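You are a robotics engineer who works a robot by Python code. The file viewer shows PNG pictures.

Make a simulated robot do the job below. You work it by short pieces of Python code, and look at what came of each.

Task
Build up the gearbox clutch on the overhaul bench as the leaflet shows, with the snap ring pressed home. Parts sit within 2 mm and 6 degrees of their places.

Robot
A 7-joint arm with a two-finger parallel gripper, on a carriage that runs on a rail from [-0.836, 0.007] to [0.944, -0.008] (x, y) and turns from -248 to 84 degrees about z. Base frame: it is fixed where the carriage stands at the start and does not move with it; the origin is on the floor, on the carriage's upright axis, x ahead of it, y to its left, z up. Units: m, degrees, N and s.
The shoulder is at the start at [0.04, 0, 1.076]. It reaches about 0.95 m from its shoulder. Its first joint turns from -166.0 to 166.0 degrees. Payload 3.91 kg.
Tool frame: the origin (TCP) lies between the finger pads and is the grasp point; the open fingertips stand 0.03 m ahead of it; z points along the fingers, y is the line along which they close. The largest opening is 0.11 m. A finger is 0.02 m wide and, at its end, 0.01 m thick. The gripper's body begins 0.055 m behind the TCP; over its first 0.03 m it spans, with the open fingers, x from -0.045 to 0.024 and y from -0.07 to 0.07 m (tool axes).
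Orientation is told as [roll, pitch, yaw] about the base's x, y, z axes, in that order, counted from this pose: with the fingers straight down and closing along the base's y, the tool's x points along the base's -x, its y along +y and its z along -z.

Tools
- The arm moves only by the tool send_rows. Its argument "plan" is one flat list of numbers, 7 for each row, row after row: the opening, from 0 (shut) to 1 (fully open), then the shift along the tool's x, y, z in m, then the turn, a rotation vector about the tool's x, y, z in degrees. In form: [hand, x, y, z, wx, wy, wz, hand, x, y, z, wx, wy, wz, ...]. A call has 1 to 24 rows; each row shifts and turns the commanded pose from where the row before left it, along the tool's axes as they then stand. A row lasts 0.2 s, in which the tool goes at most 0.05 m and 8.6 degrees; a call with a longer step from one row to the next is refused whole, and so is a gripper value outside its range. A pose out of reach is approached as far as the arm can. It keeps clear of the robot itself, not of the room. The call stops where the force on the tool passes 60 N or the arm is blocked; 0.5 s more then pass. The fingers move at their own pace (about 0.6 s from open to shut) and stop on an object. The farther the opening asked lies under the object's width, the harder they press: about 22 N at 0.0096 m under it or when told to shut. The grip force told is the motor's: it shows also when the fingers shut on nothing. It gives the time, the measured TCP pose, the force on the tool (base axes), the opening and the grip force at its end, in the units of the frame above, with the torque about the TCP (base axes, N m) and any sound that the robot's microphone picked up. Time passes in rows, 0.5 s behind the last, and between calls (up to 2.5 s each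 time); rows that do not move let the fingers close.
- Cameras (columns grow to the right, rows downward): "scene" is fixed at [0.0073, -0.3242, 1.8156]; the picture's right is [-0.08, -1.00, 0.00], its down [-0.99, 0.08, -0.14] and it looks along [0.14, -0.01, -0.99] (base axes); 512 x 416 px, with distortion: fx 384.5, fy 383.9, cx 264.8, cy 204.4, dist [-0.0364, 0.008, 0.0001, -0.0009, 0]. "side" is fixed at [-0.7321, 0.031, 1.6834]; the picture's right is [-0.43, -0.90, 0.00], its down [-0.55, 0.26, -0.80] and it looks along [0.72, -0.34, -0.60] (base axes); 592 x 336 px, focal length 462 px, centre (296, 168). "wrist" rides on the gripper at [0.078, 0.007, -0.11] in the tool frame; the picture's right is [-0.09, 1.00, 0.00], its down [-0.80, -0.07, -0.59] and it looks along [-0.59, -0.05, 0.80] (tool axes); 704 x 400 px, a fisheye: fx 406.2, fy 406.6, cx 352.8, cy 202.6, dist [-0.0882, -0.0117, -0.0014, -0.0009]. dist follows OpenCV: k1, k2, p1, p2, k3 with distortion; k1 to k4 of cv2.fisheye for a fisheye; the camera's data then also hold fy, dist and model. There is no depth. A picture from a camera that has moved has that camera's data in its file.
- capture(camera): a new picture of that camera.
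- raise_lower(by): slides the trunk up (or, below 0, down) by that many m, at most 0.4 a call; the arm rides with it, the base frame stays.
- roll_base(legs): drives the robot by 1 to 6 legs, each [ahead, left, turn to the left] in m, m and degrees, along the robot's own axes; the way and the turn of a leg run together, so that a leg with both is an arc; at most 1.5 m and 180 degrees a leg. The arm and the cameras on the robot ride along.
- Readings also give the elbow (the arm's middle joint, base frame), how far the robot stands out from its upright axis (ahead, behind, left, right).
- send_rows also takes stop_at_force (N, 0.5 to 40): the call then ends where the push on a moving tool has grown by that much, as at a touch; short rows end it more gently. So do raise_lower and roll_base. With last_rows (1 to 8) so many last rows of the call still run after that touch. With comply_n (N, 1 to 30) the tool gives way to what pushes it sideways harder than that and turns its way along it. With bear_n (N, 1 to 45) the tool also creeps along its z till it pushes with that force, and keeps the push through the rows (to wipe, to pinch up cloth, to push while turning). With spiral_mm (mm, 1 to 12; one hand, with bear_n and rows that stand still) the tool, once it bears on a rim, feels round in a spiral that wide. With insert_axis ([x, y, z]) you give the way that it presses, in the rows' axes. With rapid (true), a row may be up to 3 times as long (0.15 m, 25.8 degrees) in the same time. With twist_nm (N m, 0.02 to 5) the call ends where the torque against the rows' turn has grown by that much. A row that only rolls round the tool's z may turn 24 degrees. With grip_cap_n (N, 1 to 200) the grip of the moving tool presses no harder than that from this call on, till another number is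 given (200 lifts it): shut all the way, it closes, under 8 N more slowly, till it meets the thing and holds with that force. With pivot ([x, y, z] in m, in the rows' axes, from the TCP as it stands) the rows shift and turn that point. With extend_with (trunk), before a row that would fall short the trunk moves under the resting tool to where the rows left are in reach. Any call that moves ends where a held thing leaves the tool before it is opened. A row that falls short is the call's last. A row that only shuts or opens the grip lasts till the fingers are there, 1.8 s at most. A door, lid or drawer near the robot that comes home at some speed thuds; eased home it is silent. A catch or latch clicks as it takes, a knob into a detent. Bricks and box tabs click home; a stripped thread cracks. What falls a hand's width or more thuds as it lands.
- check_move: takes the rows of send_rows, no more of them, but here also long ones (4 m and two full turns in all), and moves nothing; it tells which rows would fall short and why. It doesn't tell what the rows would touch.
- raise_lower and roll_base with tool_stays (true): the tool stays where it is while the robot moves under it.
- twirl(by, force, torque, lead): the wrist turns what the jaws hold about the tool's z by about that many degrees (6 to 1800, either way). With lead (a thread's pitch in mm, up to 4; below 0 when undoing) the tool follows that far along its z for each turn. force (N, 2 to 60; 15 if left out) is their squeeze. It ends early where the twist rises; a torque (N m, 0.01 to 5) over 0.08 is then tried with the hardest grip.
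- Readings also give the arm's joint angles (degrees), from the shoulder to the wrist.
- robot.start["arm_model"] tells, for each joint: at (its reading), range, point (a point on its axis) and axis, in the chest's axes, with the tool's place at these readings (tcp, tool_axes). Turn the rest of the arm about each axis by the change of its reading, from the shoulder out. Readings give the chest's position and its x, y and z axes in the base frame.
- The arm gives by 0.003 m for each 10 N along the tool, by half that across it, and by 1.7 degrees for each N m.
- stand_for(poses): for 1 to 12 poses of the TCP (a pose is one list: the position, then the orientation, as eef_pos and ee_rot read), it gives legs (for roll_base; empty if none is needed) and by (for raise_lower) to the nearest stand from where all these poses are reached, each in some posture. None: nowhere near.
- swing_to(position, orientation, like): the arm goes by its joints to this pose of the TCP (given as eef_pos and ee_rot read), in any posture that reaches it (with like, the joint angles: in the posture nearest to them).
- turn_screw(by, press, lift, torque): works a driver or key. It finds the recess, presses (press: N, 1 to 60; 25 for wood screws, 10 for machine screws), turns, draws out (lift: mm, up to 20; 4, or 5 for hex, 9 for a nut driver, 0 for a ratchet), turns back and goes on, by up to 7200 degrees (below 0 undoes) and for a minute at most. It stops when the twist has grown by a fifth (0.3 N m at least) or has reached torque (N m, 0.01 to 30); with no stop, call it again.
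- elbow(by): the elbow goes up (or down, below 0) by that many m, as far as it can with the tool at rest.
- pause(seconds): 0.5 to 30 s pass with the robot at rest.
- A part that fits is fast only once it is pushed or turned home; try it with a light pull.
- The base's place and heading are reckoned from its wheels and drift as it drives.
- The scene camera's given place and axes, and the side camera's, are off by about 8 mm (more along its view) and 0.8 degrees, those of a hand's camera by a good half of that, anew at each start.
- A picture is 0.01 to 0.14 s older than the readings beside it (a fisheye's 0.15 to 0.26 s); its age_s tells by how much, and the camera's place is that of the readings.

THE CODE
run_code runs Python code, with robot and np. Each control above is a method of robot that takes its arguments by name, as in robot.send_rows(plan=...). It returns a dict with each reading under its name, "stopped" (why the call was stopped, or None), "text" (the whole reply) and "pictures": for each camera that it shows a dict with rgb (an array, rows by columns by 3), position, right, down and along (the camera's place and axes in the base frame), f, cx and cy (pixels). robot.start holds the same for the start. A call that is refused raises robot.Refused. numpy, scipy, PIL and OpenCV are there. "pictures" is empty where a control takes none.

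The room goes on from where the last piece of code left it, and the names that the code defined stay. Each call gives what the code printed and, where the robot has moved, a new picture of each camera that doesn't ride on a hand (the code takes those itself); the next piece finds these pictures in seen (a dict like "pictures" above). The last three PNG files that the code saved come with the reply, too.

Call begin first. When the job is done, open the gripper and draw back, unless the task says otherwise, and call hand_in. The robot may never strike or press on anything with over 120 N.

Request:
begin()

```text
The code runs in /workdir/runs/start0.
time_s: 0.0
eef_pos: [0.412, -0.2051, 1.1429]
ee_rot: [0.1, 0.0, -0.1]
force: [-0.4, 0.4, 1.1]
moment: [0.0, 0.01, 0.0]
opening: 0.1099
gripper_force: 0.1
joint angles: [73.9, 9.1, 50.0, 106.2, -7.5, 68.1, -21.5]
elbow: [0.0875, -0.0754, 1.4483]
trunk travel left (down, up): [-0.521, 0.069]
robot x, y, heading: [-0.0021, 0.0009, 0.0]
stands out: [1.155, 1.047, 0.22, 0.275]
chest position: [0.0002, -0.0001, 1.0766]
chest axes: [[1.0, 0.0, 0.0], [0.0, 1.0, 0.0], [0.0, 0.0, 1.0]]
at 0 s; pictures: scene, side
```

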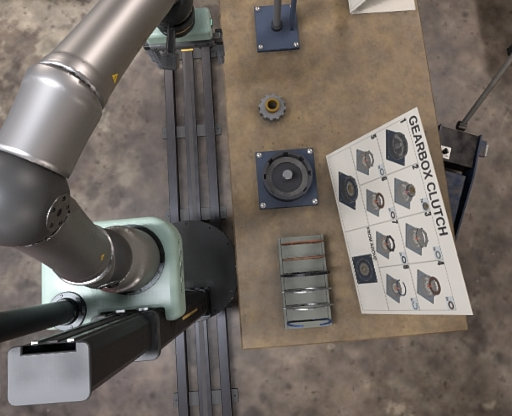

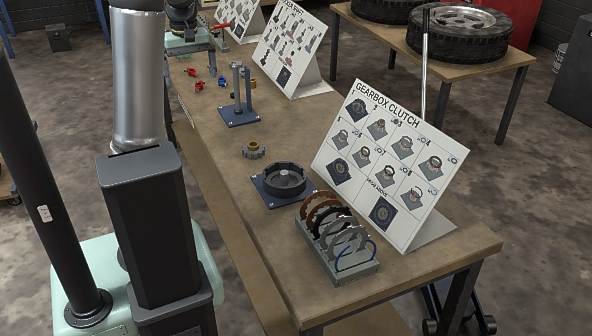

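```python
import cv2, json
from PIL import Image
print({k:v for k,v in robot.start.items() if k not in('pictures','text')})
for k,p in robot.start['pictures'].items():
    print(k,{a:b for a,b in p.items() if a!='rgb'})
w=robot.capture(camera='wrist')
p=w['pictures']['wrist']
print({a:b for a,b in p.items() if a!='rgb'})
Image.fromarray(p['rgb']).save('w.png')
s=robot.start['pictures']['scene']['rgb']
Image.fromarray(s[70:350,230:490]).resize((1040,1120),Image.BICUBIC).save('s.png')
s=robot.start['pictures']['side']['rgb']
Image.fromarray(s[60:300,210:490]).resize((1120,960),Image.BICUBIC).save('d.png')
```

```text
{'stopped': None, 'time_s': 0.0, 'eef_pos': [0.412, -0.2051, 1.1429], 'ee_rot': [0.1, 0.0, -0.1], 'force': [-0.4, 0.4, 1.1], 'moment': [0.0, 0.01, 0.0], 'opening': 0.1099, 'gripper_force': 0.1, 'joint angles': [73.9, 9.1, 50.0, 106.2, -7.5, 68.1, -21.5], 'elbow': [0.0875, -0.0754, 1.4483], 'trunk travel left (down, up)': [-0.521, 0.069], 'robot x, y, heading': [-0.0021, 0.0009, 0.0], 'stands out': [1.155, 1.047, 0.22, 0.275], 'chest position': [0.0002, -0.0001, 1.0766], 'chest axes': [[1.0, 0.0, 0.0], [0.0, 1.0, 0.0], [0.0, 0.0, 1.0]], 'arm_model': {'at': [73.92, 9.11, 49.99, 106.21, -7.51, 68.07, -21.47], 'range': [[-164.0, 164.0], [-84.0, 118.0], [-147.0, 147.0], [2.0, 147.0], [-164.0, 164.0], [-115.0, 115.0], [-172.0, 172.0]], 'point': [[0.04, 0.0, -0.16], [0.04, 0.0, 0.0], [0.045, -0.0173, 0.1126], [0.0911, -0.0729, 0.3714], [0.2018, -0.1217, 0.3631], [0.4131, -0.2048, 0.2717], [0.4131, -0.2048, 0.2017]], 'axis': [[0.0, 0.0, -1.0], [0.9609, 0.277, 0.0], [0.0439, -0.1522, 0.9874], [0.4083, 0.9048, 0.1213], [0.8633, -0.3395, -0.3734], [0.366, 0.9306, 0.0], [0.0, 0.0, -1.0]], 'slides': [False, False, False, False, False, False, False], 'tcp': [0.4131, -0.2048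, 0.0667], 'tool_axes': [[-1.0, 0.0, 0.0], [0.0, 1.0, 0.0], [0.0, 0.0, -1.0]]}}
scene {'position': array([ 0.0073, -0.3242,  1.8156]), 'right': array([-0.0781, -0.9969,  0.    ]), 'down': array([-0.9872,  0.0773, -0.1393]), 'along': array([ 0.1389, -0.0109, -0.9903]), 'f': 384.5, 'cx': 264.8, 'cy': 204.4, 'fy': 383.9, 'dist': array([-0.0364,  0.008 ,  0.0001, -0.0009,  0.    ]), 'model': 'radial', 'age_s': 0.02}
wrist {'position': array([ 0.3349, -0.1986,  1.2519]), 'right': array([8.780e-02, 9.961e-01, 8.000e-04]), 'down': array([ 0.8015, -0.071 ,  0.5938]), 'along': array([ 0.5916, -0.0515, -0.8046]), 'f': 406.2, 'cx': 352.8, 'cy': 202.6, 'fy': 406.6, 'dist': array([-0.0882, -0.0117, -0.0014, -0.0009]), 'model': 'fisheye', 'age_s': 0.169}
side {'position': array([-0.7321,  0.031 ,  1.6834]), 'right': array([-0.4265, -0.9045,  0.    ]), 'down': array([-0.5467,  0.2578, -0.7967]), 'along': array([ 0.7206, -0.3398, -0.6044]), 'f': 461.6, 'cx': 296.0, 'cy': 168.0, 'age_s': 0.028}
{'position': array([ 0.3349, -0.1986,  1.2519]), 'right': array([8.780e-02, 9.961e-01, 8.000e-04]), 'down': array([ 0.8015, -0.071 ,  0.5938]), 'along': array([ 0.5916, -0.0515, -0.8046]), 'f': 406.2, 'cx': 352.8, 'cy': 202.6, 'fy': 406.6, 'dist': array([-0.0882, -0.0117, -0.0014, -0.0009]), 'model': 'fisheye', 'age_s': 0.169}
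at 0 s; pictures: w.png, s.png, d.png
```

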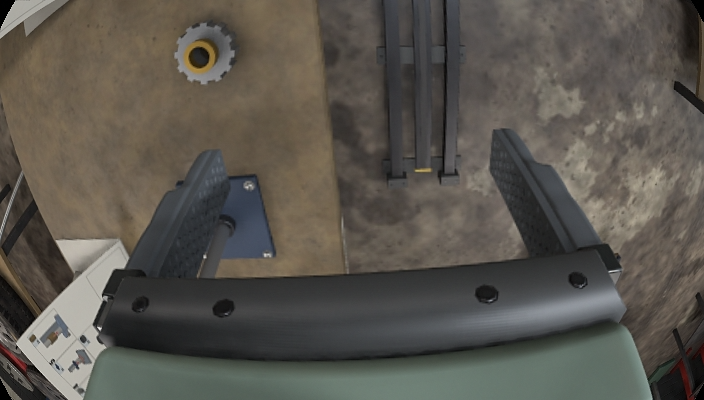

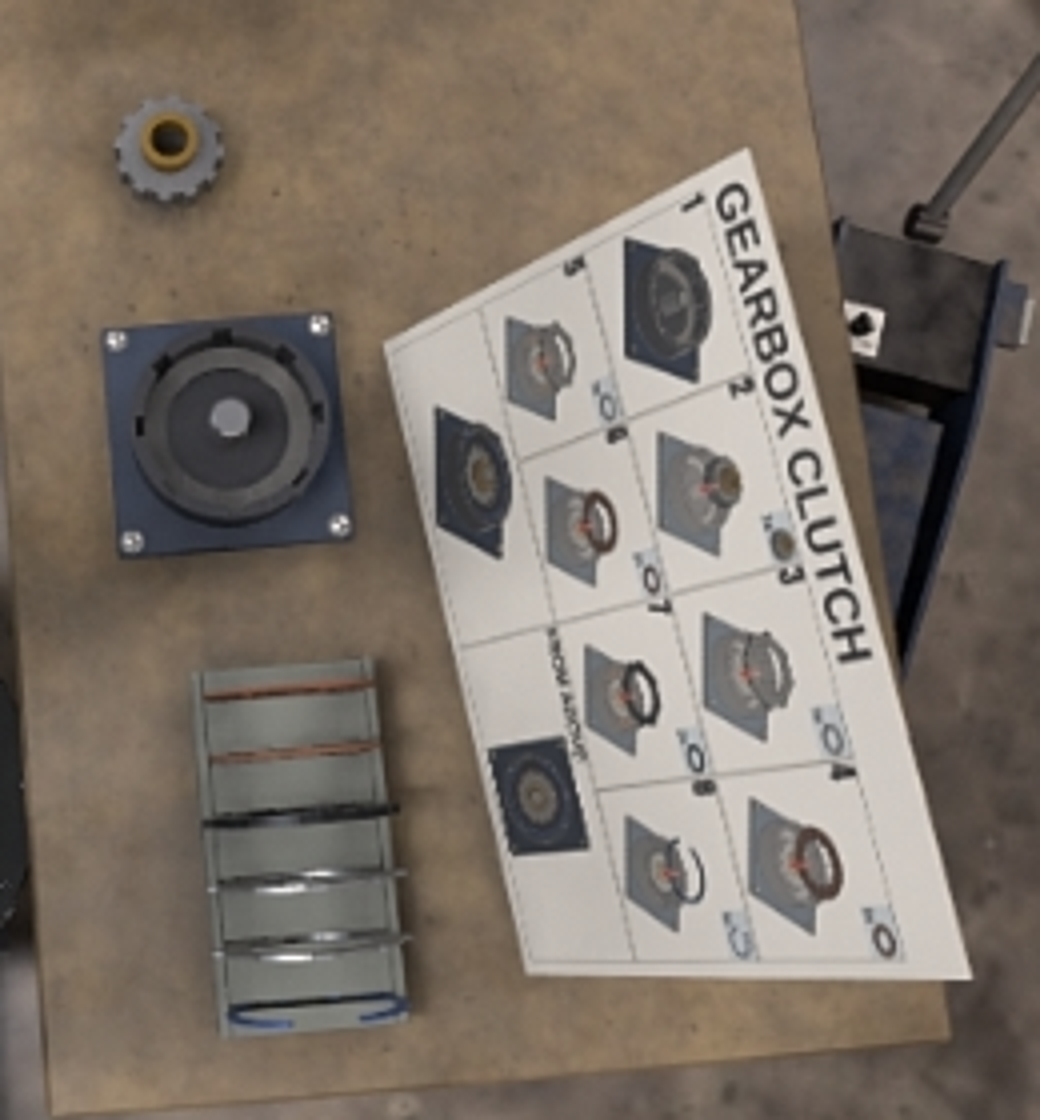

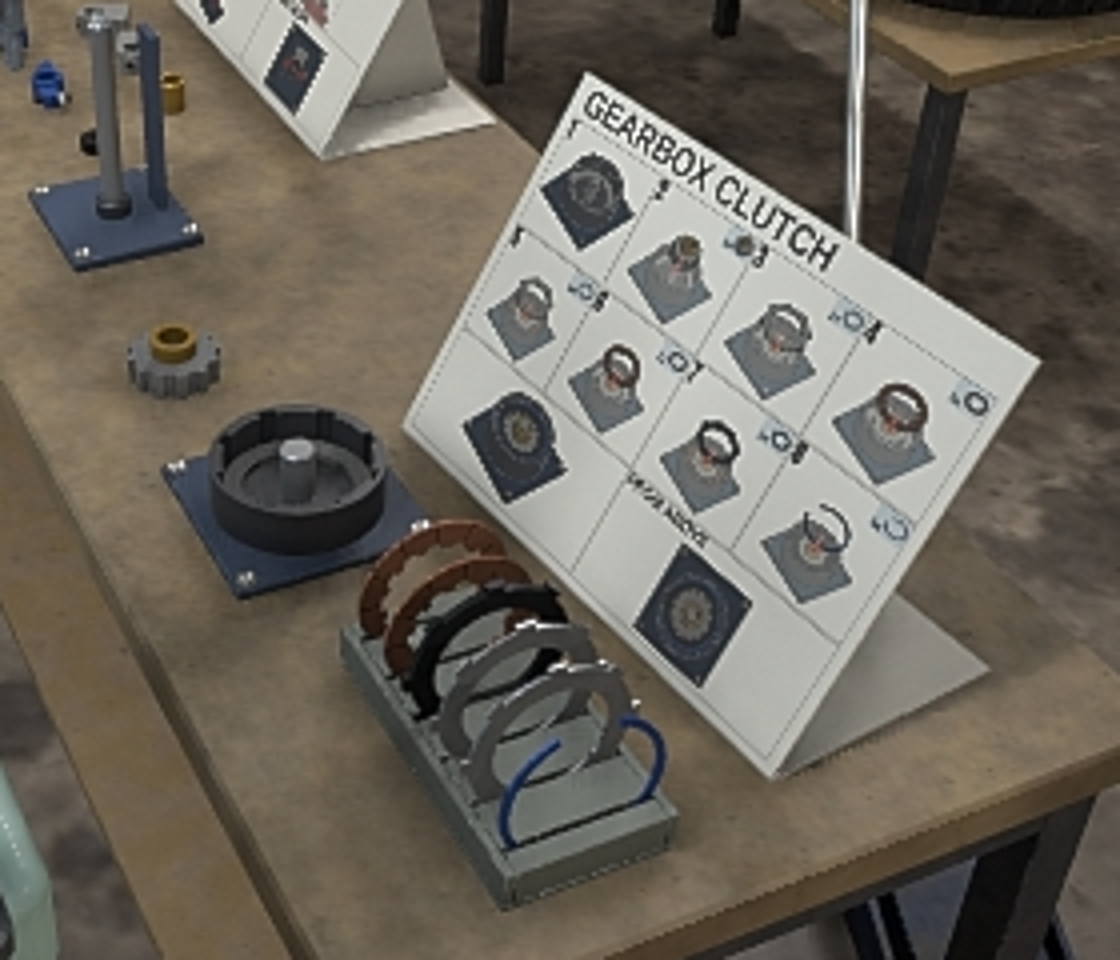

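```python
from scipy.spatial.transform import Rotation as Rot
np.set_printoptions(precision=4,suppress=True,linewidth=150)
def Kmat(p): return np.array([[p['f'],0,p['cx']],[0,p.get('fy',p['f']),p['cy']],[0,0,1.]])
def camR(p):
    R=np.array([p['right'],p['down'],p['along']]).T
    U,_,V=np.linalg.svd(R); return U@V
def rays(p,uv):
    uv=np.array(uv,float).reshape(-1,1,2)
    if p.get('model')=='fisheye': n=cv2.fisheye.undistortPoints(uv,Kmat(p),np.array(p['dist'],float))
    elif 'dist' in p: n=cv2.undistortPoints(uv,Kmat(p),np.array(p['dist'],float))
    else: n=cv2.undistortPoints(uv,Kmat(p),None)
    n=n.reshape(-1,2); d=np.c_[n,np.ones(len(n))]@camR(p).T
    return d/np.linalg.norm(d,axis=1)[:,None]
def proj(p,X):
    X=np.array(X,float).reshape(-1,3); c=(X-p['position'])@camR(p)
    if p.get('model')=='fisheye':
        r=np.hypot(c[:,0],c[:,1])+1e-12; th=np.arctan2(r,c[:,2]); k=p['dist']
        td=th*(1+k[0]*th**2+k[1]*th**4+k[2]*th**6+k[3]*th**8)
        return np.c_[p['f']*td*c[:,0]/r+p['cx'],p['fy']*td*c[:,1]/r+p['cy']]
    d=np.array(p.get('dist',np.zeros(5)),float)
    return cv2.projectPoints(c,np.zeros(3),np.zeros(3),Kmat(p),d)[0].reshape(-1,2)
def onz(p,uv,z):
    d=rays(p,uv); t=(z-p['position'][2])/d[:,2]; return p['position']+d*t[:,None]
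def tri(obs):
    A=np.zeros((3,3));b=np.zeros(3)
    for p,uv in obs:
        d=rays(p,uv)[0];M=np.eye(3)-np.outer(d,d);A+=M;b+=M@p['position']
    X=np.linalg.solve(A,b)
    return X,[np.round(proj(p,X)[0]-uv,1) for p,uv in obs]
S0=robot.start['pictures']['scene'];D0=robot.start['pictures']['side'];W0=p
def s_(x,y):return (230+(x+.5)/4-.5,70+(y+.5)/4-.5)
def d_(x,y):return (210+(x+.5)/4-.5,60+(y+.5)/4-.5)
for n,a,b in [('post',(229,417),(296,450)),('hub',(169,138),(174,335)),('b1',(117,341),(177,466)),('b2',(131,542),(245,579)),('b3',(340,524),(420,526)),
 ('leafTL',(748,148),(586,72)),('leafTR',(972,979),(1041,362)),('leafBL',(384,345),(403,428)),('leafBR',(526,974),(773,779)),('rack',(222,1032),(508,872)),('rack2',(408,1020),(676,815)),('rack3',(194,672),(341,630))]:
    print(n,*tri([(S0,s_(*a)),(D0,d_(*b))]))
print(tri([(S0,s_(169,138)),(W0,(199,56))]))
```

```text
post [ 0.2136 -0.3864  0.8847] [array([-3.5, -1.2]), array([3.3, 0. ])]
hub [ 0.4028 -0.3655  0.8721] [array([-3.1, -1.2]), array([2.7, 0.2])]
b1 [ 0.2785 -0.3203  0.8455] [array([-3.7, -1.3]), array([3.5, 0.2])]
b2 [ 0.1467 -0.3191  0.8421] [array([-3.8, -1.4]), array([3.8, 0.1])]
b3 [ 0.148  -0.4537  0.8412] [array([-3.8, -1.3]), array([ 3.6, -0.2])]
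leafTL [ 0.2824 -0.6427  1.094 ] [array([-2.6, -0.7]), array([ 1.8, -0.3])]
leafTR [-0.1249 -0.698   1.0844] [array([-3.3, -1.4]), array([ 2.6, -0.9])]
leafBL [ 0.2644 -0.4968  0.8346] [array([-3., -1.]), array([ 2.8, -0.1])]
leafBR [-0.144  -0.5468  0.8274] [array([-3.2, -1.4]), array([ 3.4, -0.6])]
rack [-0.1585 -0.3517  0.8557] [array([-3.7, -1.5]), array([ 4.2, -0.3])]
rack2 [-0.1606 -0.4645  0.8518] [array([-4.1, -1.7]), array([ 4.5, -0.6])]
rack3 [ 0.0603 -0.3514  0.8558] [array([-4.1, -1.5]), array([ 4.2, -0.1])]
(array([ 0.421 , -0.3776,  0.83  ]), [array([ 0.7, -1.7]), array([ 1.5, -3.8])])
at 0 s; pictures: none, as the robot has not moved
```

```python
R0=np.diag([-1.,1,-1])
def Rof(rpy): return Rot.from_euler('xyz',rpy,degrees=True).as_matrix()@R0
def rpyof(R): return Rot.from_matrix(R@R0).as_euler('xyz',degrees=True)
class St: pass
st=St(); st.r=robot.start; st.hand=1.0
def upd(r):
    if 'eef_pos' in r: st.r=r
    return r
def pose(): return np.array(st.r['eef_pos'],float),Rof(st.r['ee_rot'])
def show(r=None):
    r=r or st.r
    print({k:r.get(k) for k in ('stopped','eef_pos','ee_rot','force','moment','opening','gripper_force','joint angles')}, {k:v for k,v in r.items() if 'sound' in k})
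def mkrows(P0,Ra,P1,Rb,hand,step=0.03,astep=7.):
    rv=Rot.from_matrix(Ra.T@Rb).as_rotvec(); ang=np.degrees(np.linalg.norm(rv))
    n=int(max(1,np.ceil(np.linalg.norm(P1-P0)/step),np.ceil(ang/astep)))
    rows=[];R=Ra.copy();dR=Rot.from_rotvec(rv/n).as_matrix()
    for i in range(n):
        rows.append([hand,*(R.T@(P1-P0)/n),*np.degrees(rv/n)]);R=R@dR
    return rows
def flat(rows): return [float(x) for r in rows for x in r]
def send(rows,**kw):
    r=upd(robot.send_rows(plan=flat(rows),**kw)); st.hand=rows[-1][0]; return r
def go(P=None,R=None,hand=None,step=0.03,astep=7.,**kw):
    P0,Ra=pose(); P=P0 if P is None else np.array(P,float)
    R=Ra if R is None else (Rof(R) if np.size(R)==3 else R)
    hand=st.hand if hand is None else hand
    rows=mkrows(P0,Ra,P,R,hand,step,astep)
    for i in range(0,len(rows),24):
        r=send(rows[i:i+24],**kw)
        if r['stopped']: print('STOP',r['stopped']);break
    return r
def chk(P,R):
    P0,Ra=pose();R=Rof(R) if np.size(R)==3 else R
    rows=mkrows(P0,Ra,np.array(P,float),R,st.hand,0.1,20)
    print(robot.check_move(plan=flat(rows))['text'])
pics={}
def cap(name,cam='wrist',save=True,scale=2):
    p=robot.capture(camera=cam)['pictures'][cam]; p['tcp']=pose(); pics[name]=p
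    if save:
        im=Image.fromarray(p['rgb']); im.resize((im.width*scale,im.height*scale),Image.BICUBIC).save(name+'.png')
    return p
def crop(p,box,s,name):
    x0,y0,x1,y1=box
    Image.fromarray(p['rgb'][y0:y1,x0:x1]).resize(((x1-x0)*s,(y1-y0)*s),Image.BICUBIC).save(name+'.png')
P,R=pose();print(R.T@(W0['position']-P),R.T@camR(W0))
chk([0.12,-0.40,1.14],[0,0,-90])
chk([0.21,-0.38,1.0],[0,0,0])
```

```text
[ 0.0771  0.0066 -0.109 ] [[-0.086  -0.8016 -0.5917]
 [ 0.9963 -0.0686 -0.0519]
 [ 0.001  -0.5939  0.8045]]
every row is in reach
every row is in reach
at 0 s; pictures: scene, side
```

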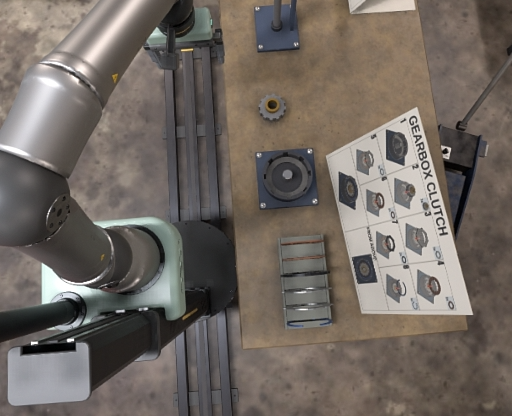

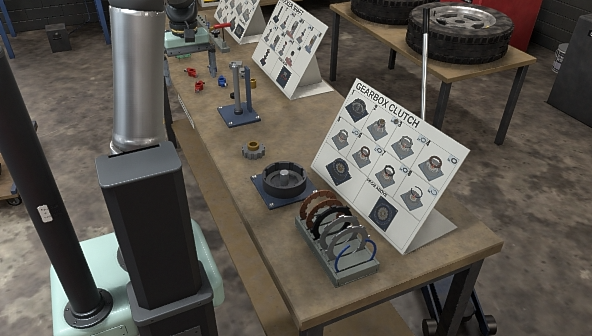

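```python
def Rt(yaw,tilt):
    # tilt>0: fingers lean away from camera side (toward tool -x)
    return Rof([0,0,yaw])@Rot.from_euler('y',-tilt,degrees=True).as_matrix()
R=Rt(-97,25);print(R[:,2],rpyof(R))
chk([0.16,-0.44,1.06],R)
go([0.20,-0.40,1.14],Rt(-97,0));show()
go([0.17,-0.44,1.06],R);show()
cap('l1')
```

```text
[-0.0515 -0.4195 -0.9063] [  0. -25. -97.]
every row is in reach
{'stopped': None, 'eef_pos': [0.2036, -0.4, 1.1414], 'ee_rot': [0.0, -0.3, -97.0], 'force': [-0.4, -0.2, 0.4], 'moment': [0.01, -0.03, -0.02], 'opening': 0.1099, 'gripper_force': 0.0, 'joint angles': [88.5, 7.6, 22.8, 105.4, -3.4, 67.4, 32.4]} {}
{'stopped': None, 'eef_pos': [0.167, -0.4394, 1.0596], 'ee_rot': [0.4, -24.7, -97.2], 'force': [-0.3, -0.8, 0.2], 'moment': [-0.03, -0.02, 0.04], 'opening': 0.1099, 'gripper_force': 0.1, 'joint angles': [89.7, 7.1, 22.2, 123.6, -28.5, 30.8, 51.2]} {}
at 5 s; pictures: scene, side, l1.png
```

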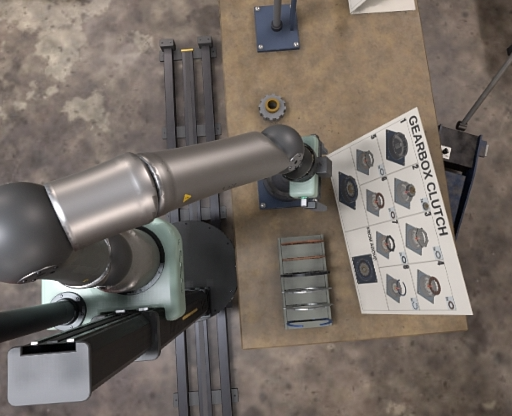

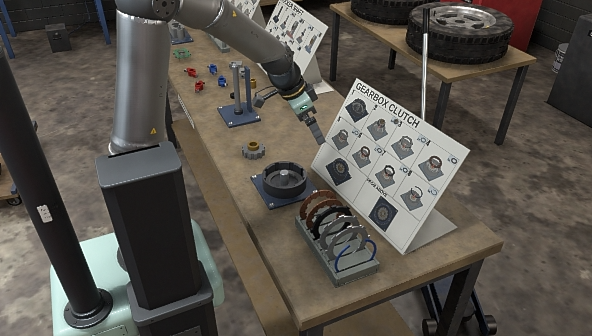

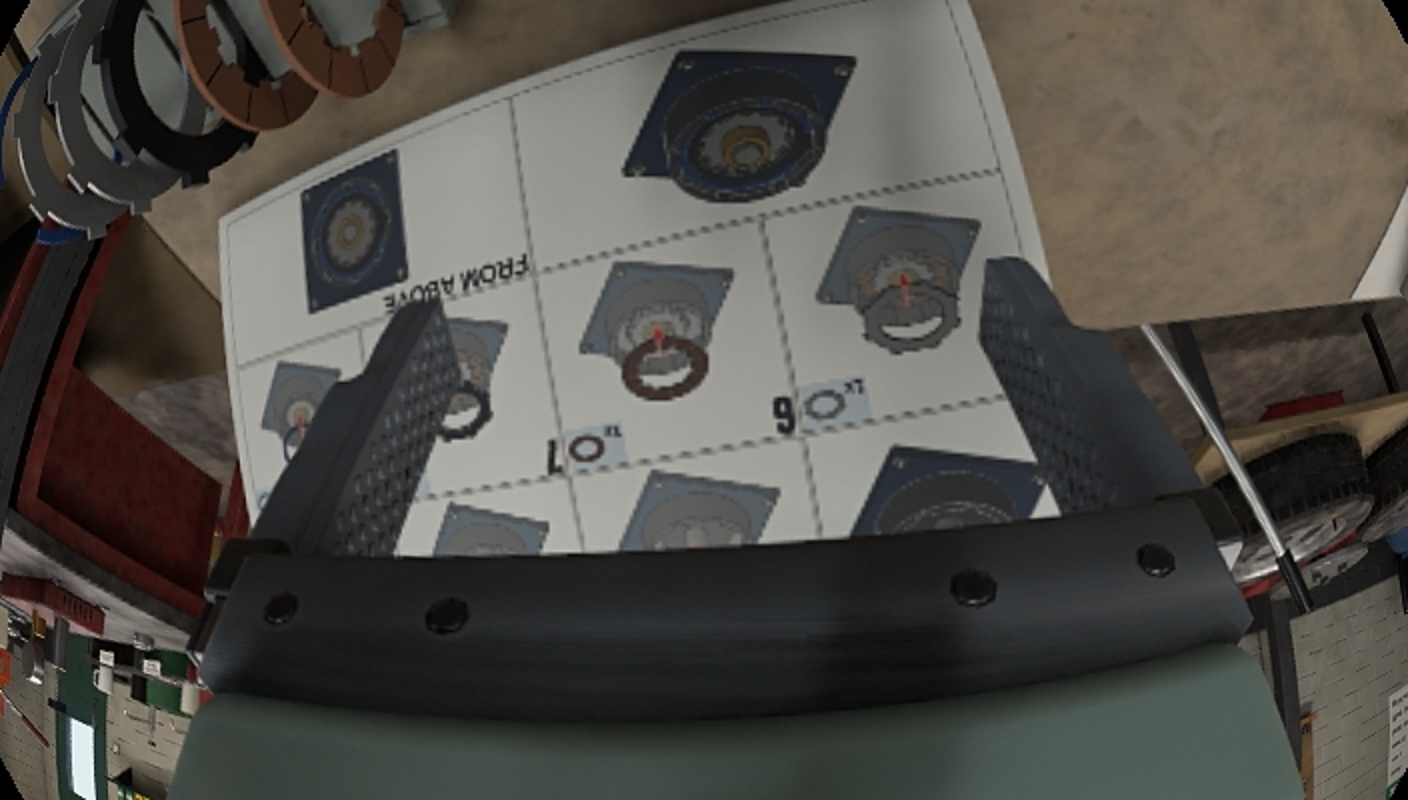

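```python
def rect(p,O,ex,ey,w,h,ppm,name=None,gam=1.0):
    O=np.array(O,float);ex=np.array(ex,float);ey=np.array(ey,float)
    nx,ny=int(w*ppm),int(h*ppm)
    xs=(np.arange(nx)-nx/2)/ppm;ys=(np.arange(ny)-ny/2)/ppm
    X=O+xs[None,:,None]*ex+ys[:,None,None]*ey
    uv=proj(p,X.reshape(-1,3)).reshape(ny,nx,2).astype(np.float32)
    im=cv2.remap(p['rgb'],uv[...,0],uv[...,1],cv2.INTER_CUBIC)
    if gam!=1: im=(255*(im/255.)**gam).astype(np.uint8)
    if name: Image.fromarray(im).save(name+'.png')
    return im
TL=np.array([0.2824,-0.6427,1.094]);TR=np.array([-0.1249,-0.698,1.0844]);BL=np.array([0.2644,-0.4968,0.8346]);BR=np.array([-0.144,-0.5468,0.8274])
lx=(TR-TL)/np.linalg.norm(TR-TL);ly=(BL-TL)/np.linalg.norm(BL-TL);LC=(TL+TR+BL+BR)/4-[0,0,0.015]
go([0.14,-0.51,1.10],Rt(-90,35));show()
p=cap('l2',save=False);rect(p,LC+[0.07,0,0]-ly*0.04,lx,ly,0.32,0.24,4000,'a')
go([0.0,-0.52,1.10],Rt(-85,35));show()
p=cap('l3',save=False);rect(p,LC+[-0.08,0,0]-ly*0.04,lx,ly,0.32,0.24,4000,'b')
go([-0.01,-0.52,1.0],Rt(-85,25));show()
p=cap('l4',save=False);rect(p,LC+[-0.08,0,0]+ly*0.06,lx,ly,0.26,0.2,5000,'c',0.7)
```

```text
{'stopped': None, 'eef_pos': [0.1406, -0.5079, 1.0999], 'ee_rot': [-0.5, -35.2, -89.7], 'force': [0.2, 0.2, -0.6], 'moment': [0.02, 0.01, -0.02], 'opening': 0.1099, 'gripper_force': 0.1, 'joint angles': [93.0, 8.2, 18.9, 118.0, -30.9, 23.0, 40.1]} {}
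{'stopped': None, 'eef_pos': [0.0009, -0.5226, 1.098], 'ee_rot': [0.1, -35.2, -84.9], 'force': [1.0, -1.1, 0.6], 'moment': [-0.04, 0.01, 0.02], 'opening': 0.1099, 'gripper_force': 0.1, 'joint angles': [126.3, 10.0, 32.1, 117.2, 4.2, 19.7, -14.9]} {}
{'stopped': None, 'eef_pos': [-0.0087, -0.5198, 1.0], 'ee_rot': [-0.1, -24.7, -85.1], 'force': [-0.6, 0.8, 0.1], 'moment': [-0.01, 0.02, 0.0], 'opening': 0.1099, 'gripper_force': 0.1, 'joint angles': [115.4, 20.6, 20.9, 117.1, -6.9, 19.4, -6.1]} {}
at 8 s; pictures: scene, side, a.png, b.png, c.png
```

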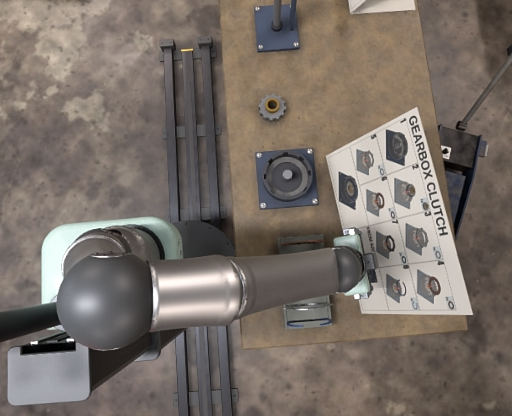

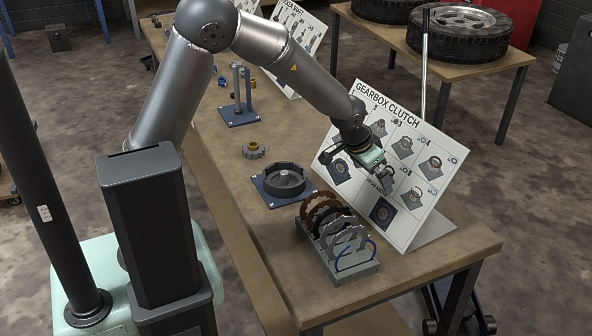

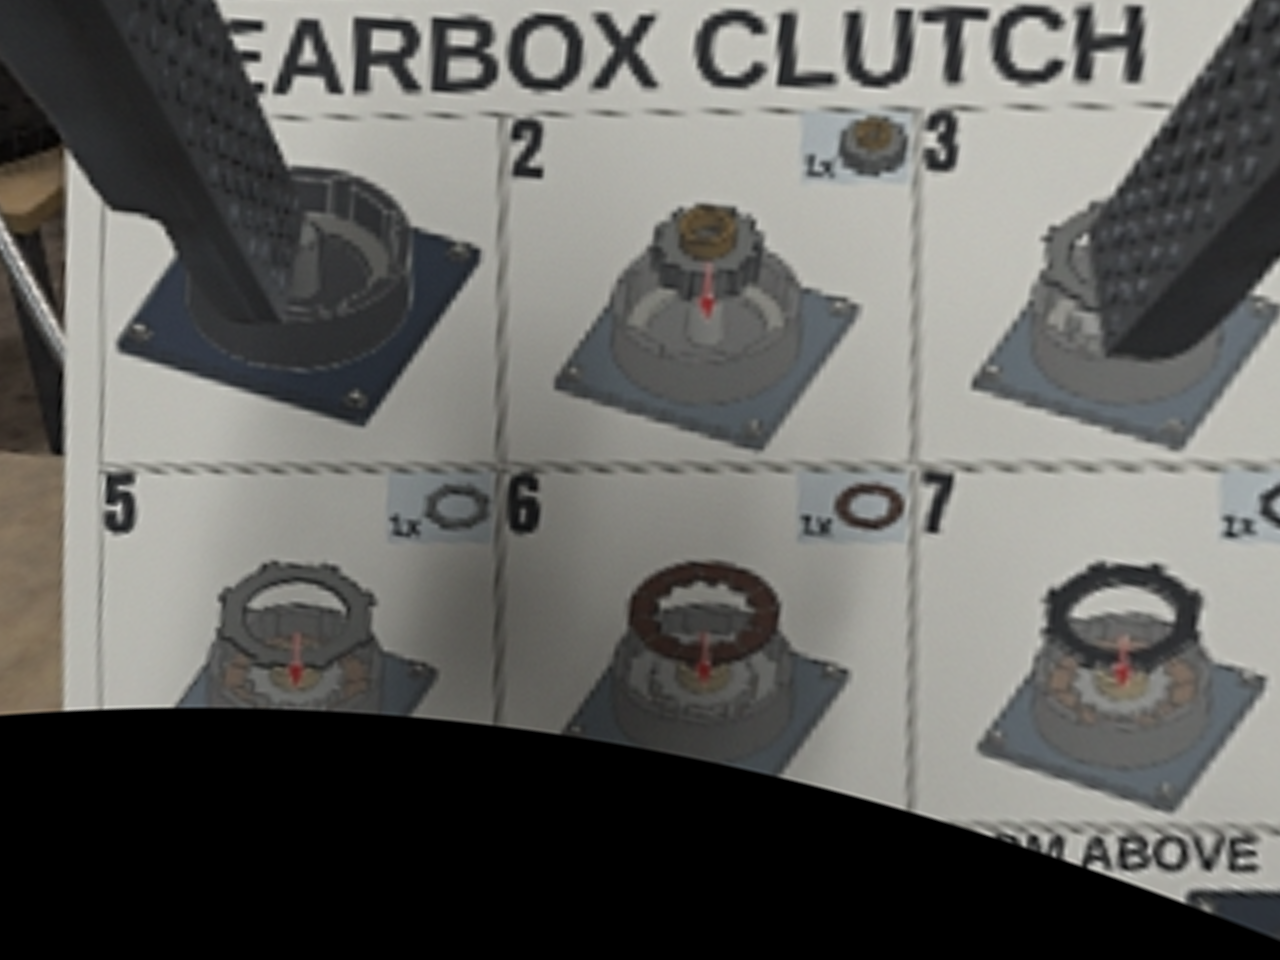

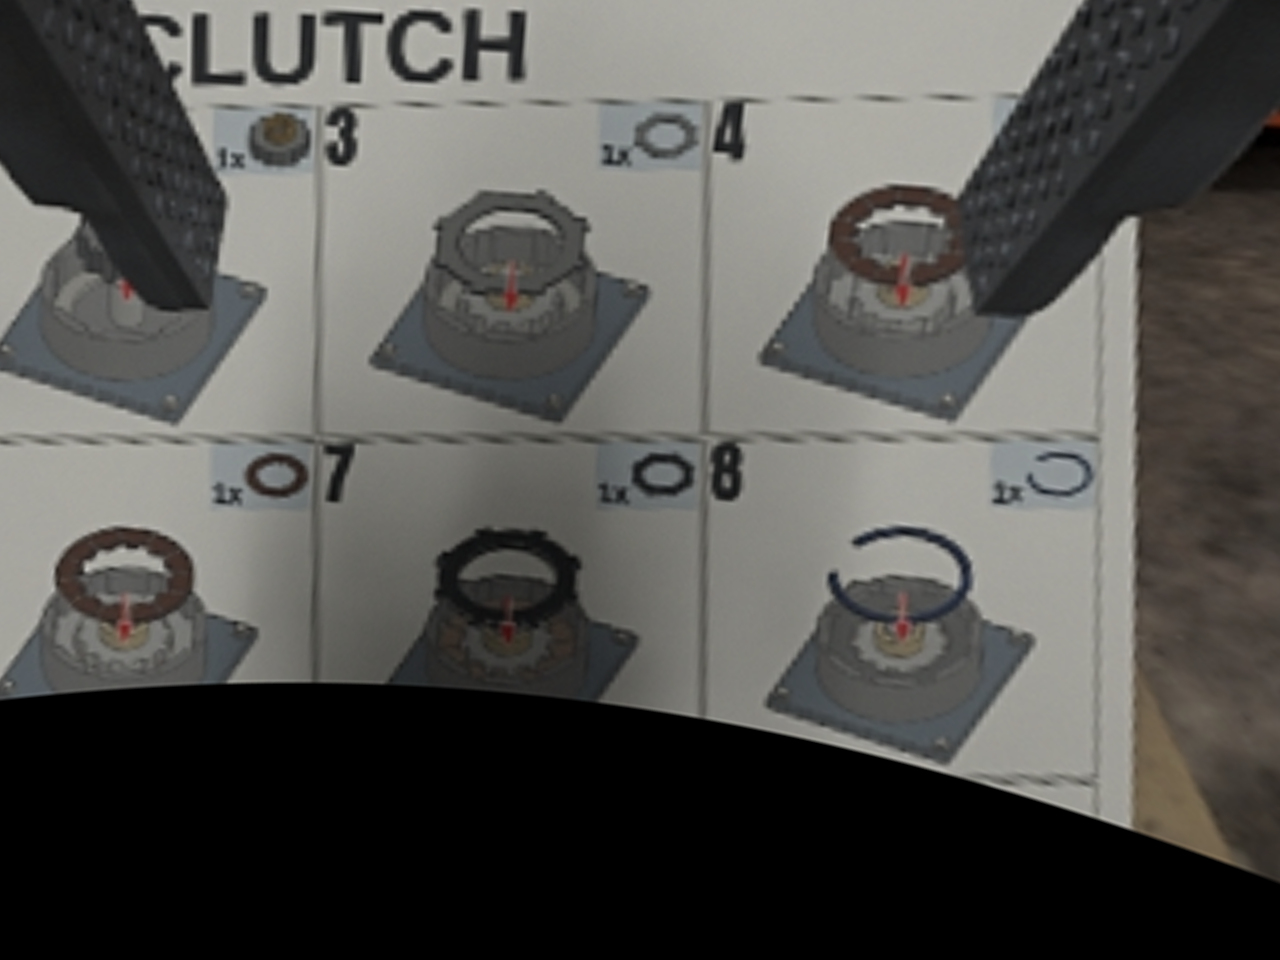

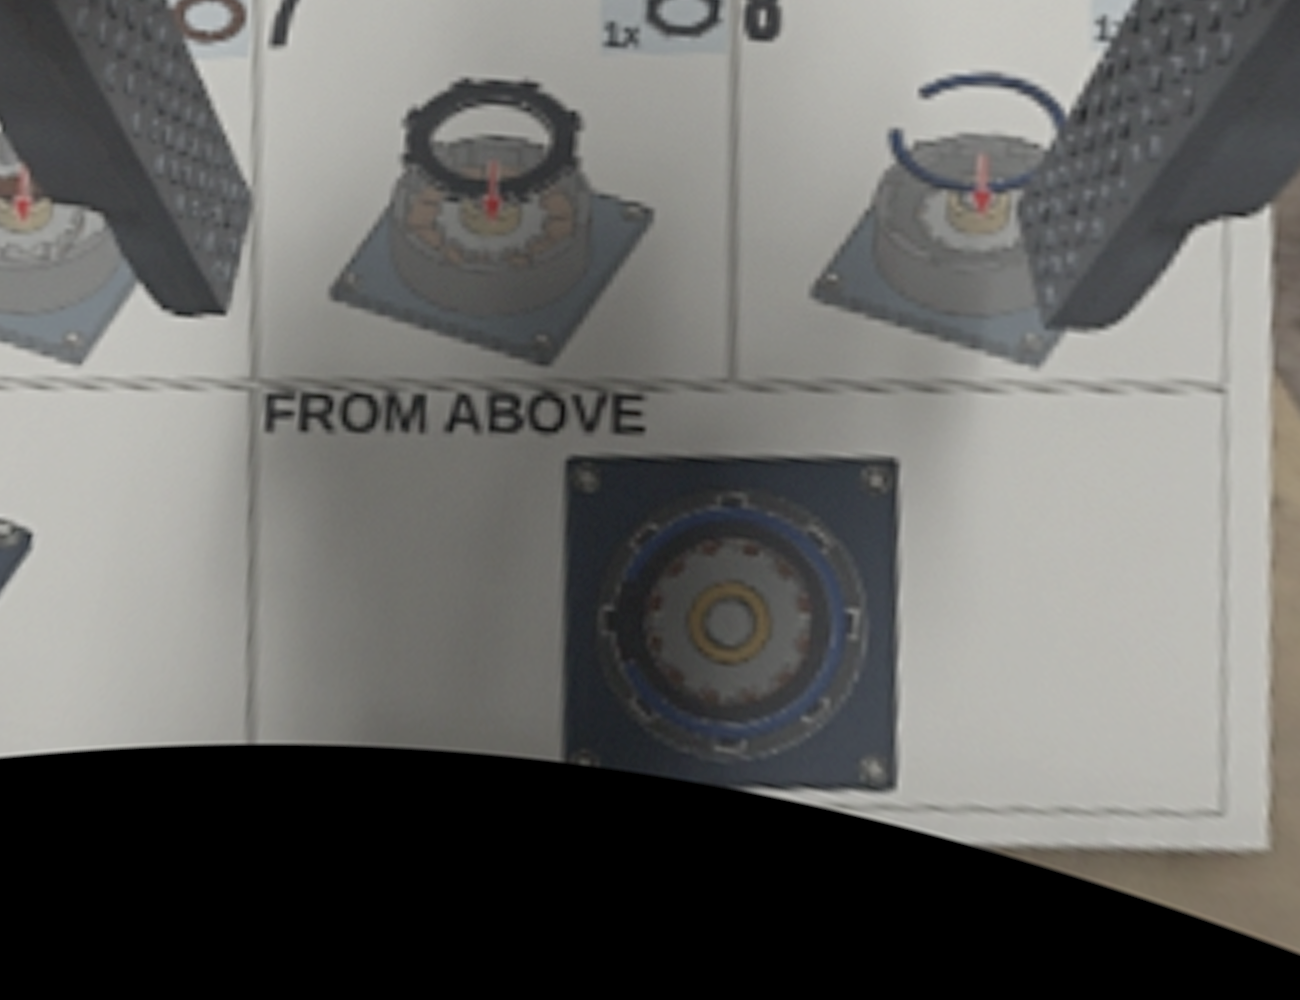

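```python
go([-0.02,-0.44,1.06],Rt(-90,0));show()
cap('r1')
go([-0.05,-0.41,1.05],Rt(-140,0));show()
cap('r2')
go([-0.06,-0.41,1.05],Rt(-180,10));show()
cap('r3')
```

```text
{'stopped': None, 'eef_pos': [-0.0213, -0.4412, 1.0603], 'ee_rot': [-0.1, -0.1, -89.8], 'force': [0.5, 0.3, -0.9], 'moment': [0.02, 0.01, -0.03], 'opening': 0.1099, 'gripper_force': 0.0, 'joint angles': [116.0, 14.4, 20.8, 110.7, -6.2, 56.0, -2.5]} {}
{'stopped': None, 'eef_pos': [-0.0485, -0.4085, 1.0505], 'ee_rot': [0.0, 0.0, -140.0], 'force': [0.3, 0.1, 0.9], 'moment': [0.01, 0.01, -0.01], 'opening': 0.1099, 'gripper_force': 0.2, 'joint angles': [114.8, 11.0, 13.9, 116.3, -3.3, 53.1, 40.8]} {}
{'stopped': None, 'eef_pos': [-0.061, -0.4096, 1.0499], 'ee_rot': [-0.1, -9.8, 179.6], 'force': [-0.2, -0.4, 0.0], 'moment': [0.01, -0.02, -0.04], 'opening': 0.1099, 'gripper_force': 0.1, 'joint angles': [104.5, 10.9, 5.8, 116.9, -13.7, 51.8, 90.0]} {}
at 13 s; pictures: scene, side, r1.png, r2.png, r3.png
```

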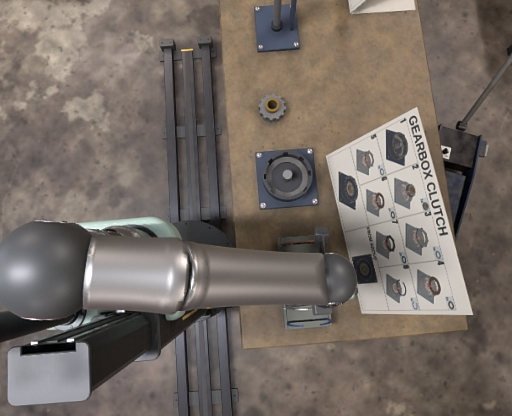

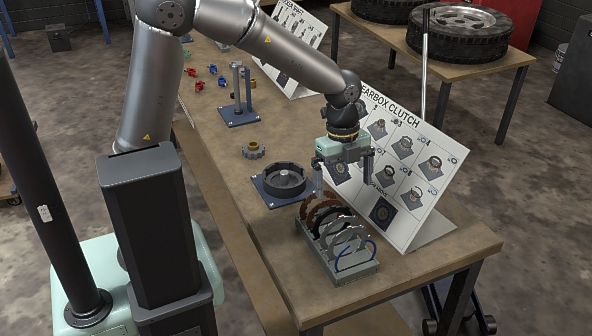

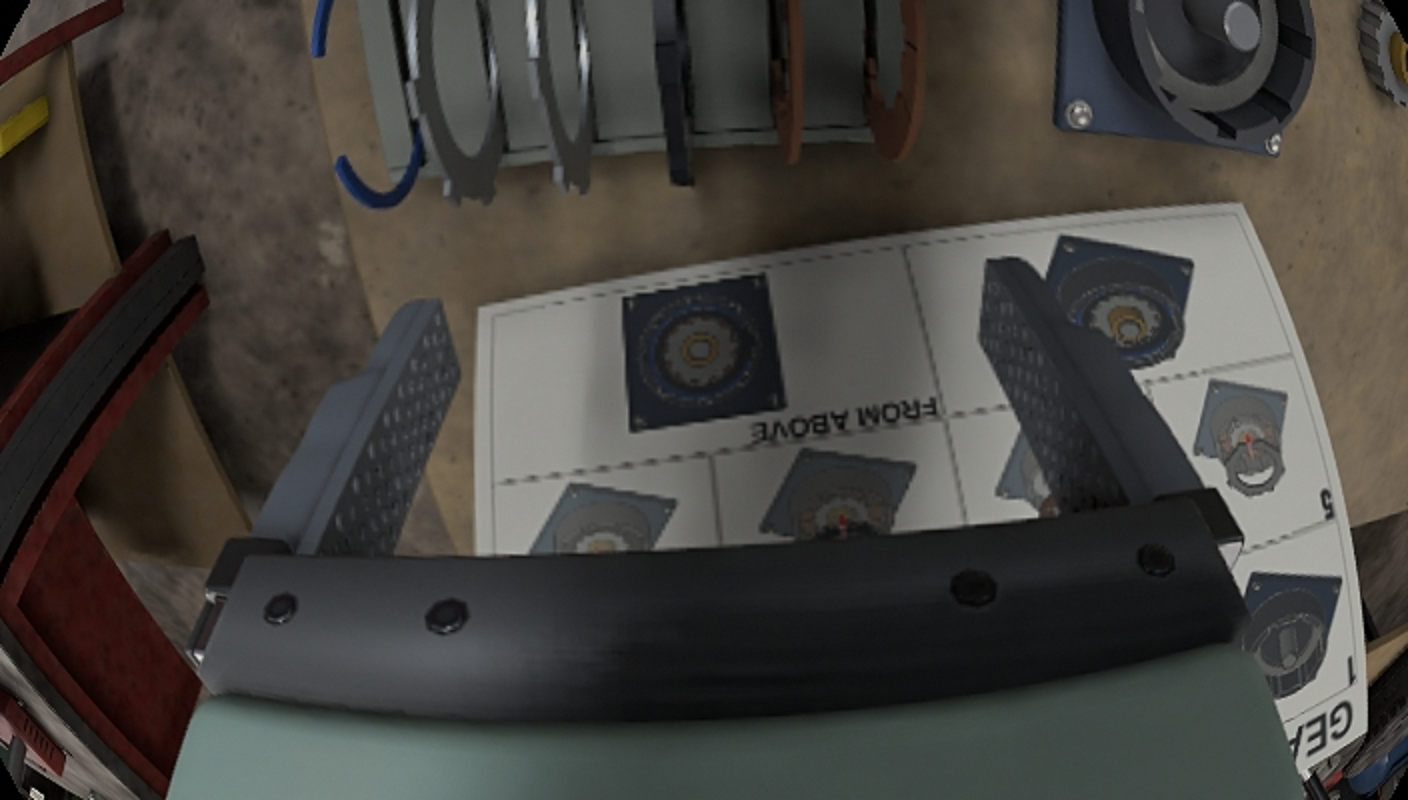

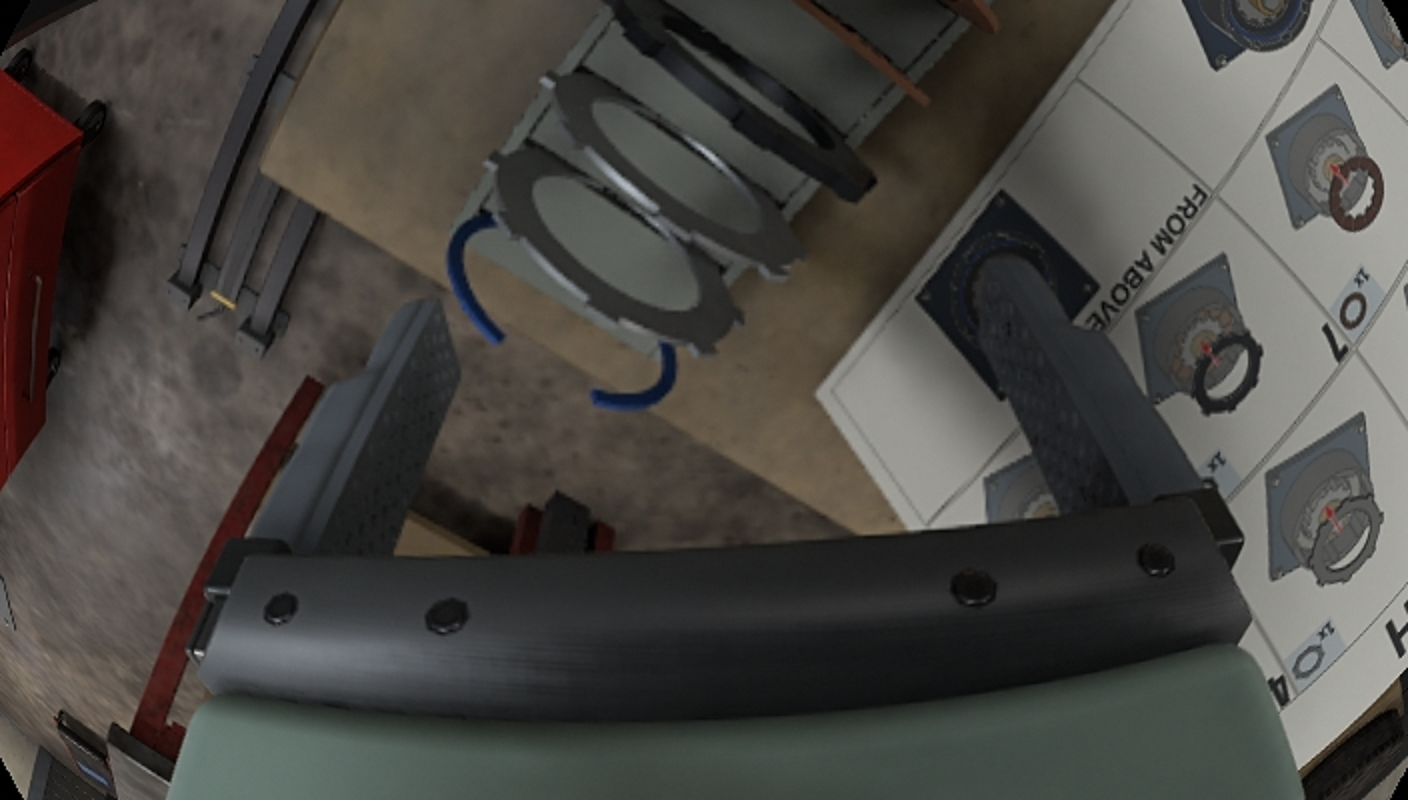

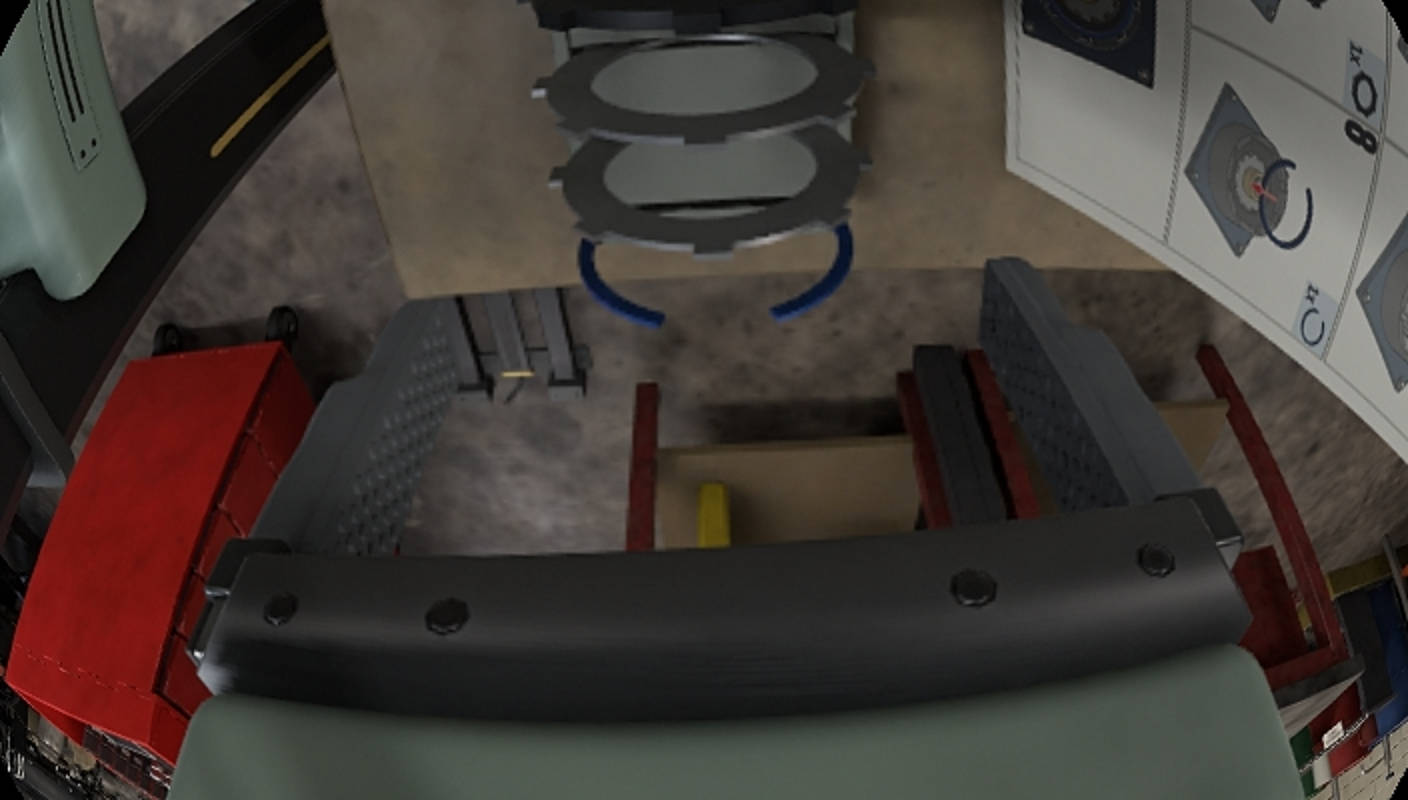

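```python
P,R=W0.get('tcp',(np.array(robot.start['eef_pos']),Rof(robot.start['ee_rot'])))
CT=R.T@(W0['position']-P); CR=R.T@camR(W0)
def lookpose(T,R,dist,uv=(352,130)):
    q=dict(W0);q['position']=np.zeros(3);M=R@CR;q['right'],q['down'],q['along']=M.T
    d=rays(q,uv)[0]; return np.array(T)-d*dist-R@CT
DC=np.array([0.22,-0.39,0.85])
views=[(-180,-10,0.29),(-135,-10,0.29),(-90,-15,0.29),(-45,-10,0.29),(0,-10,0.29),(30,-15,0.29),(0,10,0.30),(-90,0,0.29)]
for i,(y,t,d) in enumerate(views):
    R=Rt(y,t);P=lookpose(DC,R,d);print(y,t,P)
```

```text
-180 -10 [ 0.2432 -0.3953  1.0077]
-135 -10 [ 0.2402 -0.3773  1.0077]
-90 -15 [ 0.2253 -0.3806  1.0091]
-45 -10 [ 0.2073 -0.3698  1.0077]
0 -10 [ 0.1968 -0.3847  1.0077]
30 -15 [ 0.2092 -0.3901  1.0091]
0 10 [ 0.1383 -0.3843  0.9983]
-90 0 [ 0.2253 -0.3397  1.0013]
at 13 s; pictures: none, as the robot has not moved
```

```python
go([0.2,-0.40,1.06],Rt(-180,0))
for i,(y,t,d) in enumerate(views):
    R=Rt(y,t);P=lookpose(DC,R,d);go(P,R);robot.pause(seconds=0.5);upd(robot.pause(seconds=0.5));show()
    cap('d%d'%i,save=False)
im=np.vstack([np.hstack([pics['d%d'%(2*j+i)]['rgb'][:280] for i in range(2)]) for j in range(4)])
Image.fromarray(im).save('a.png')
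crop(pics['d2'],(210,0,500,270),4,'b')
```

```text
{'stopped': None, 'eef_pos': [0.2397, -0.3924, 1.0085], 'ee_rot': [-0.1, 9.9, 179.7], 'force': [0.7, -0.4, -1.0], 'moment': [-0.01, -0.01, 0.01], 'opening': 0.1099, 'gripper_force': 0.1, 'joint angles': [87.7, 16.9, 23.7, 117.9, 3.3, 42.4, 112.7]} {}
{'stopped': None, 'eef_pos': [0.2408, -0.3786, 1.0072], 'ee_rot': [0.2, 9.9, -135.1], 'force': [0.3, -0.7, -0.1], 'moment': [0.0, 0.0, 0.0], 'opening': 0.1099, 'gripper_force': 0.1, 'joint angles': [94.2, 20.0, 32.8, 115.5, -1.6, 50.4, 73.3]} {}
{'stopped': None, 'eef_pos': [0.225, -0.3804, 1.0116], 'ee_rot': [0.0, 15.1, -90.0], 'force': [-0.2, -0.2, 0.0], 'moment': [0.02, -0.01, -0.01], 'opening': 0.1099, 'gripper_force': 0.1, 'joint angles': [99.0, 26.4, 40.0, 109.2, -10.3, 63.8, 35.4]} {}
{'stopped': None, 'eef_pos': [0.2082, -0.3696, 1.0077], 'ee_rot': [0.0, 9.9, -45.0], 'force': [-0.5, -0.4, -0.4], 'moment': [0.02, -0.01, 0.03], 'opening': 0.1099, 'gripper_force': 0.1, 'joint angles': [104.5, 24.3, 49.0, 115.4, -23.3, 60.4, 2.2]} {}
{'stopped': None, 'eef_pos': [0.1966, -0.3862, 1.0073], 'ee_rot': [0.2, 9.9, 0.3], 'force': [-0.2, 0.3, 0.1], 'moment': [-0.02, -0.01, -0.04], 'opening': 0.1099, 'gripper_force': 0.1, 'joint angles': [110.5, 26.7, 57.2, 116.8, -35.5, 59.9, -33.9]} {}
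{'stopped': None, 'eef_pos': [0.2106, -0.3881, 1.0087], 'ee_rot': [0.1, 15.1, 30.0], 'force': [-1.0, 0.8, -0.2], 'moment': [0.02, 0.01, 0.0], 'opening': 0.1099, 'gripper_force': 0.1, 'joint angles': [109.6, 27.2, 61.2, 118.7, -45.9, 59.9, -52.5]} {}
{'stopped': None, 'eef_pos': [0.1375, -0.3855, 0.9973], 'ee_rot': [-0.4, -10.0, -0.1], 'force': [-0.7, 0.5, -0.1], 'moment': [0.01, 0.02, 0.0], 'opening': 0.1099, 'gripper_force': 0.0, 'joint angles': [139.2, 27.7, 69.5, 125.2, -24.2, 43.4, -55.2]} {}
{'stopped': None, 'eef_pos': [0.2238, -0.3406, 1.0038], 'ee_rot': [0.0, 0.3, -89.8], 'force': [-0.4, 0.4, 1.3], 'moment': [0.02, 0.02, -0.03], 'opening': 0.1099, 'gripper_force': 0.0, 'joint angles': [101.3, 15.0, 44.1, 124.8, -14.5, 45.5, 41.9]} {}
at 38 s; pictures: scene, side, a.png, b.png
```

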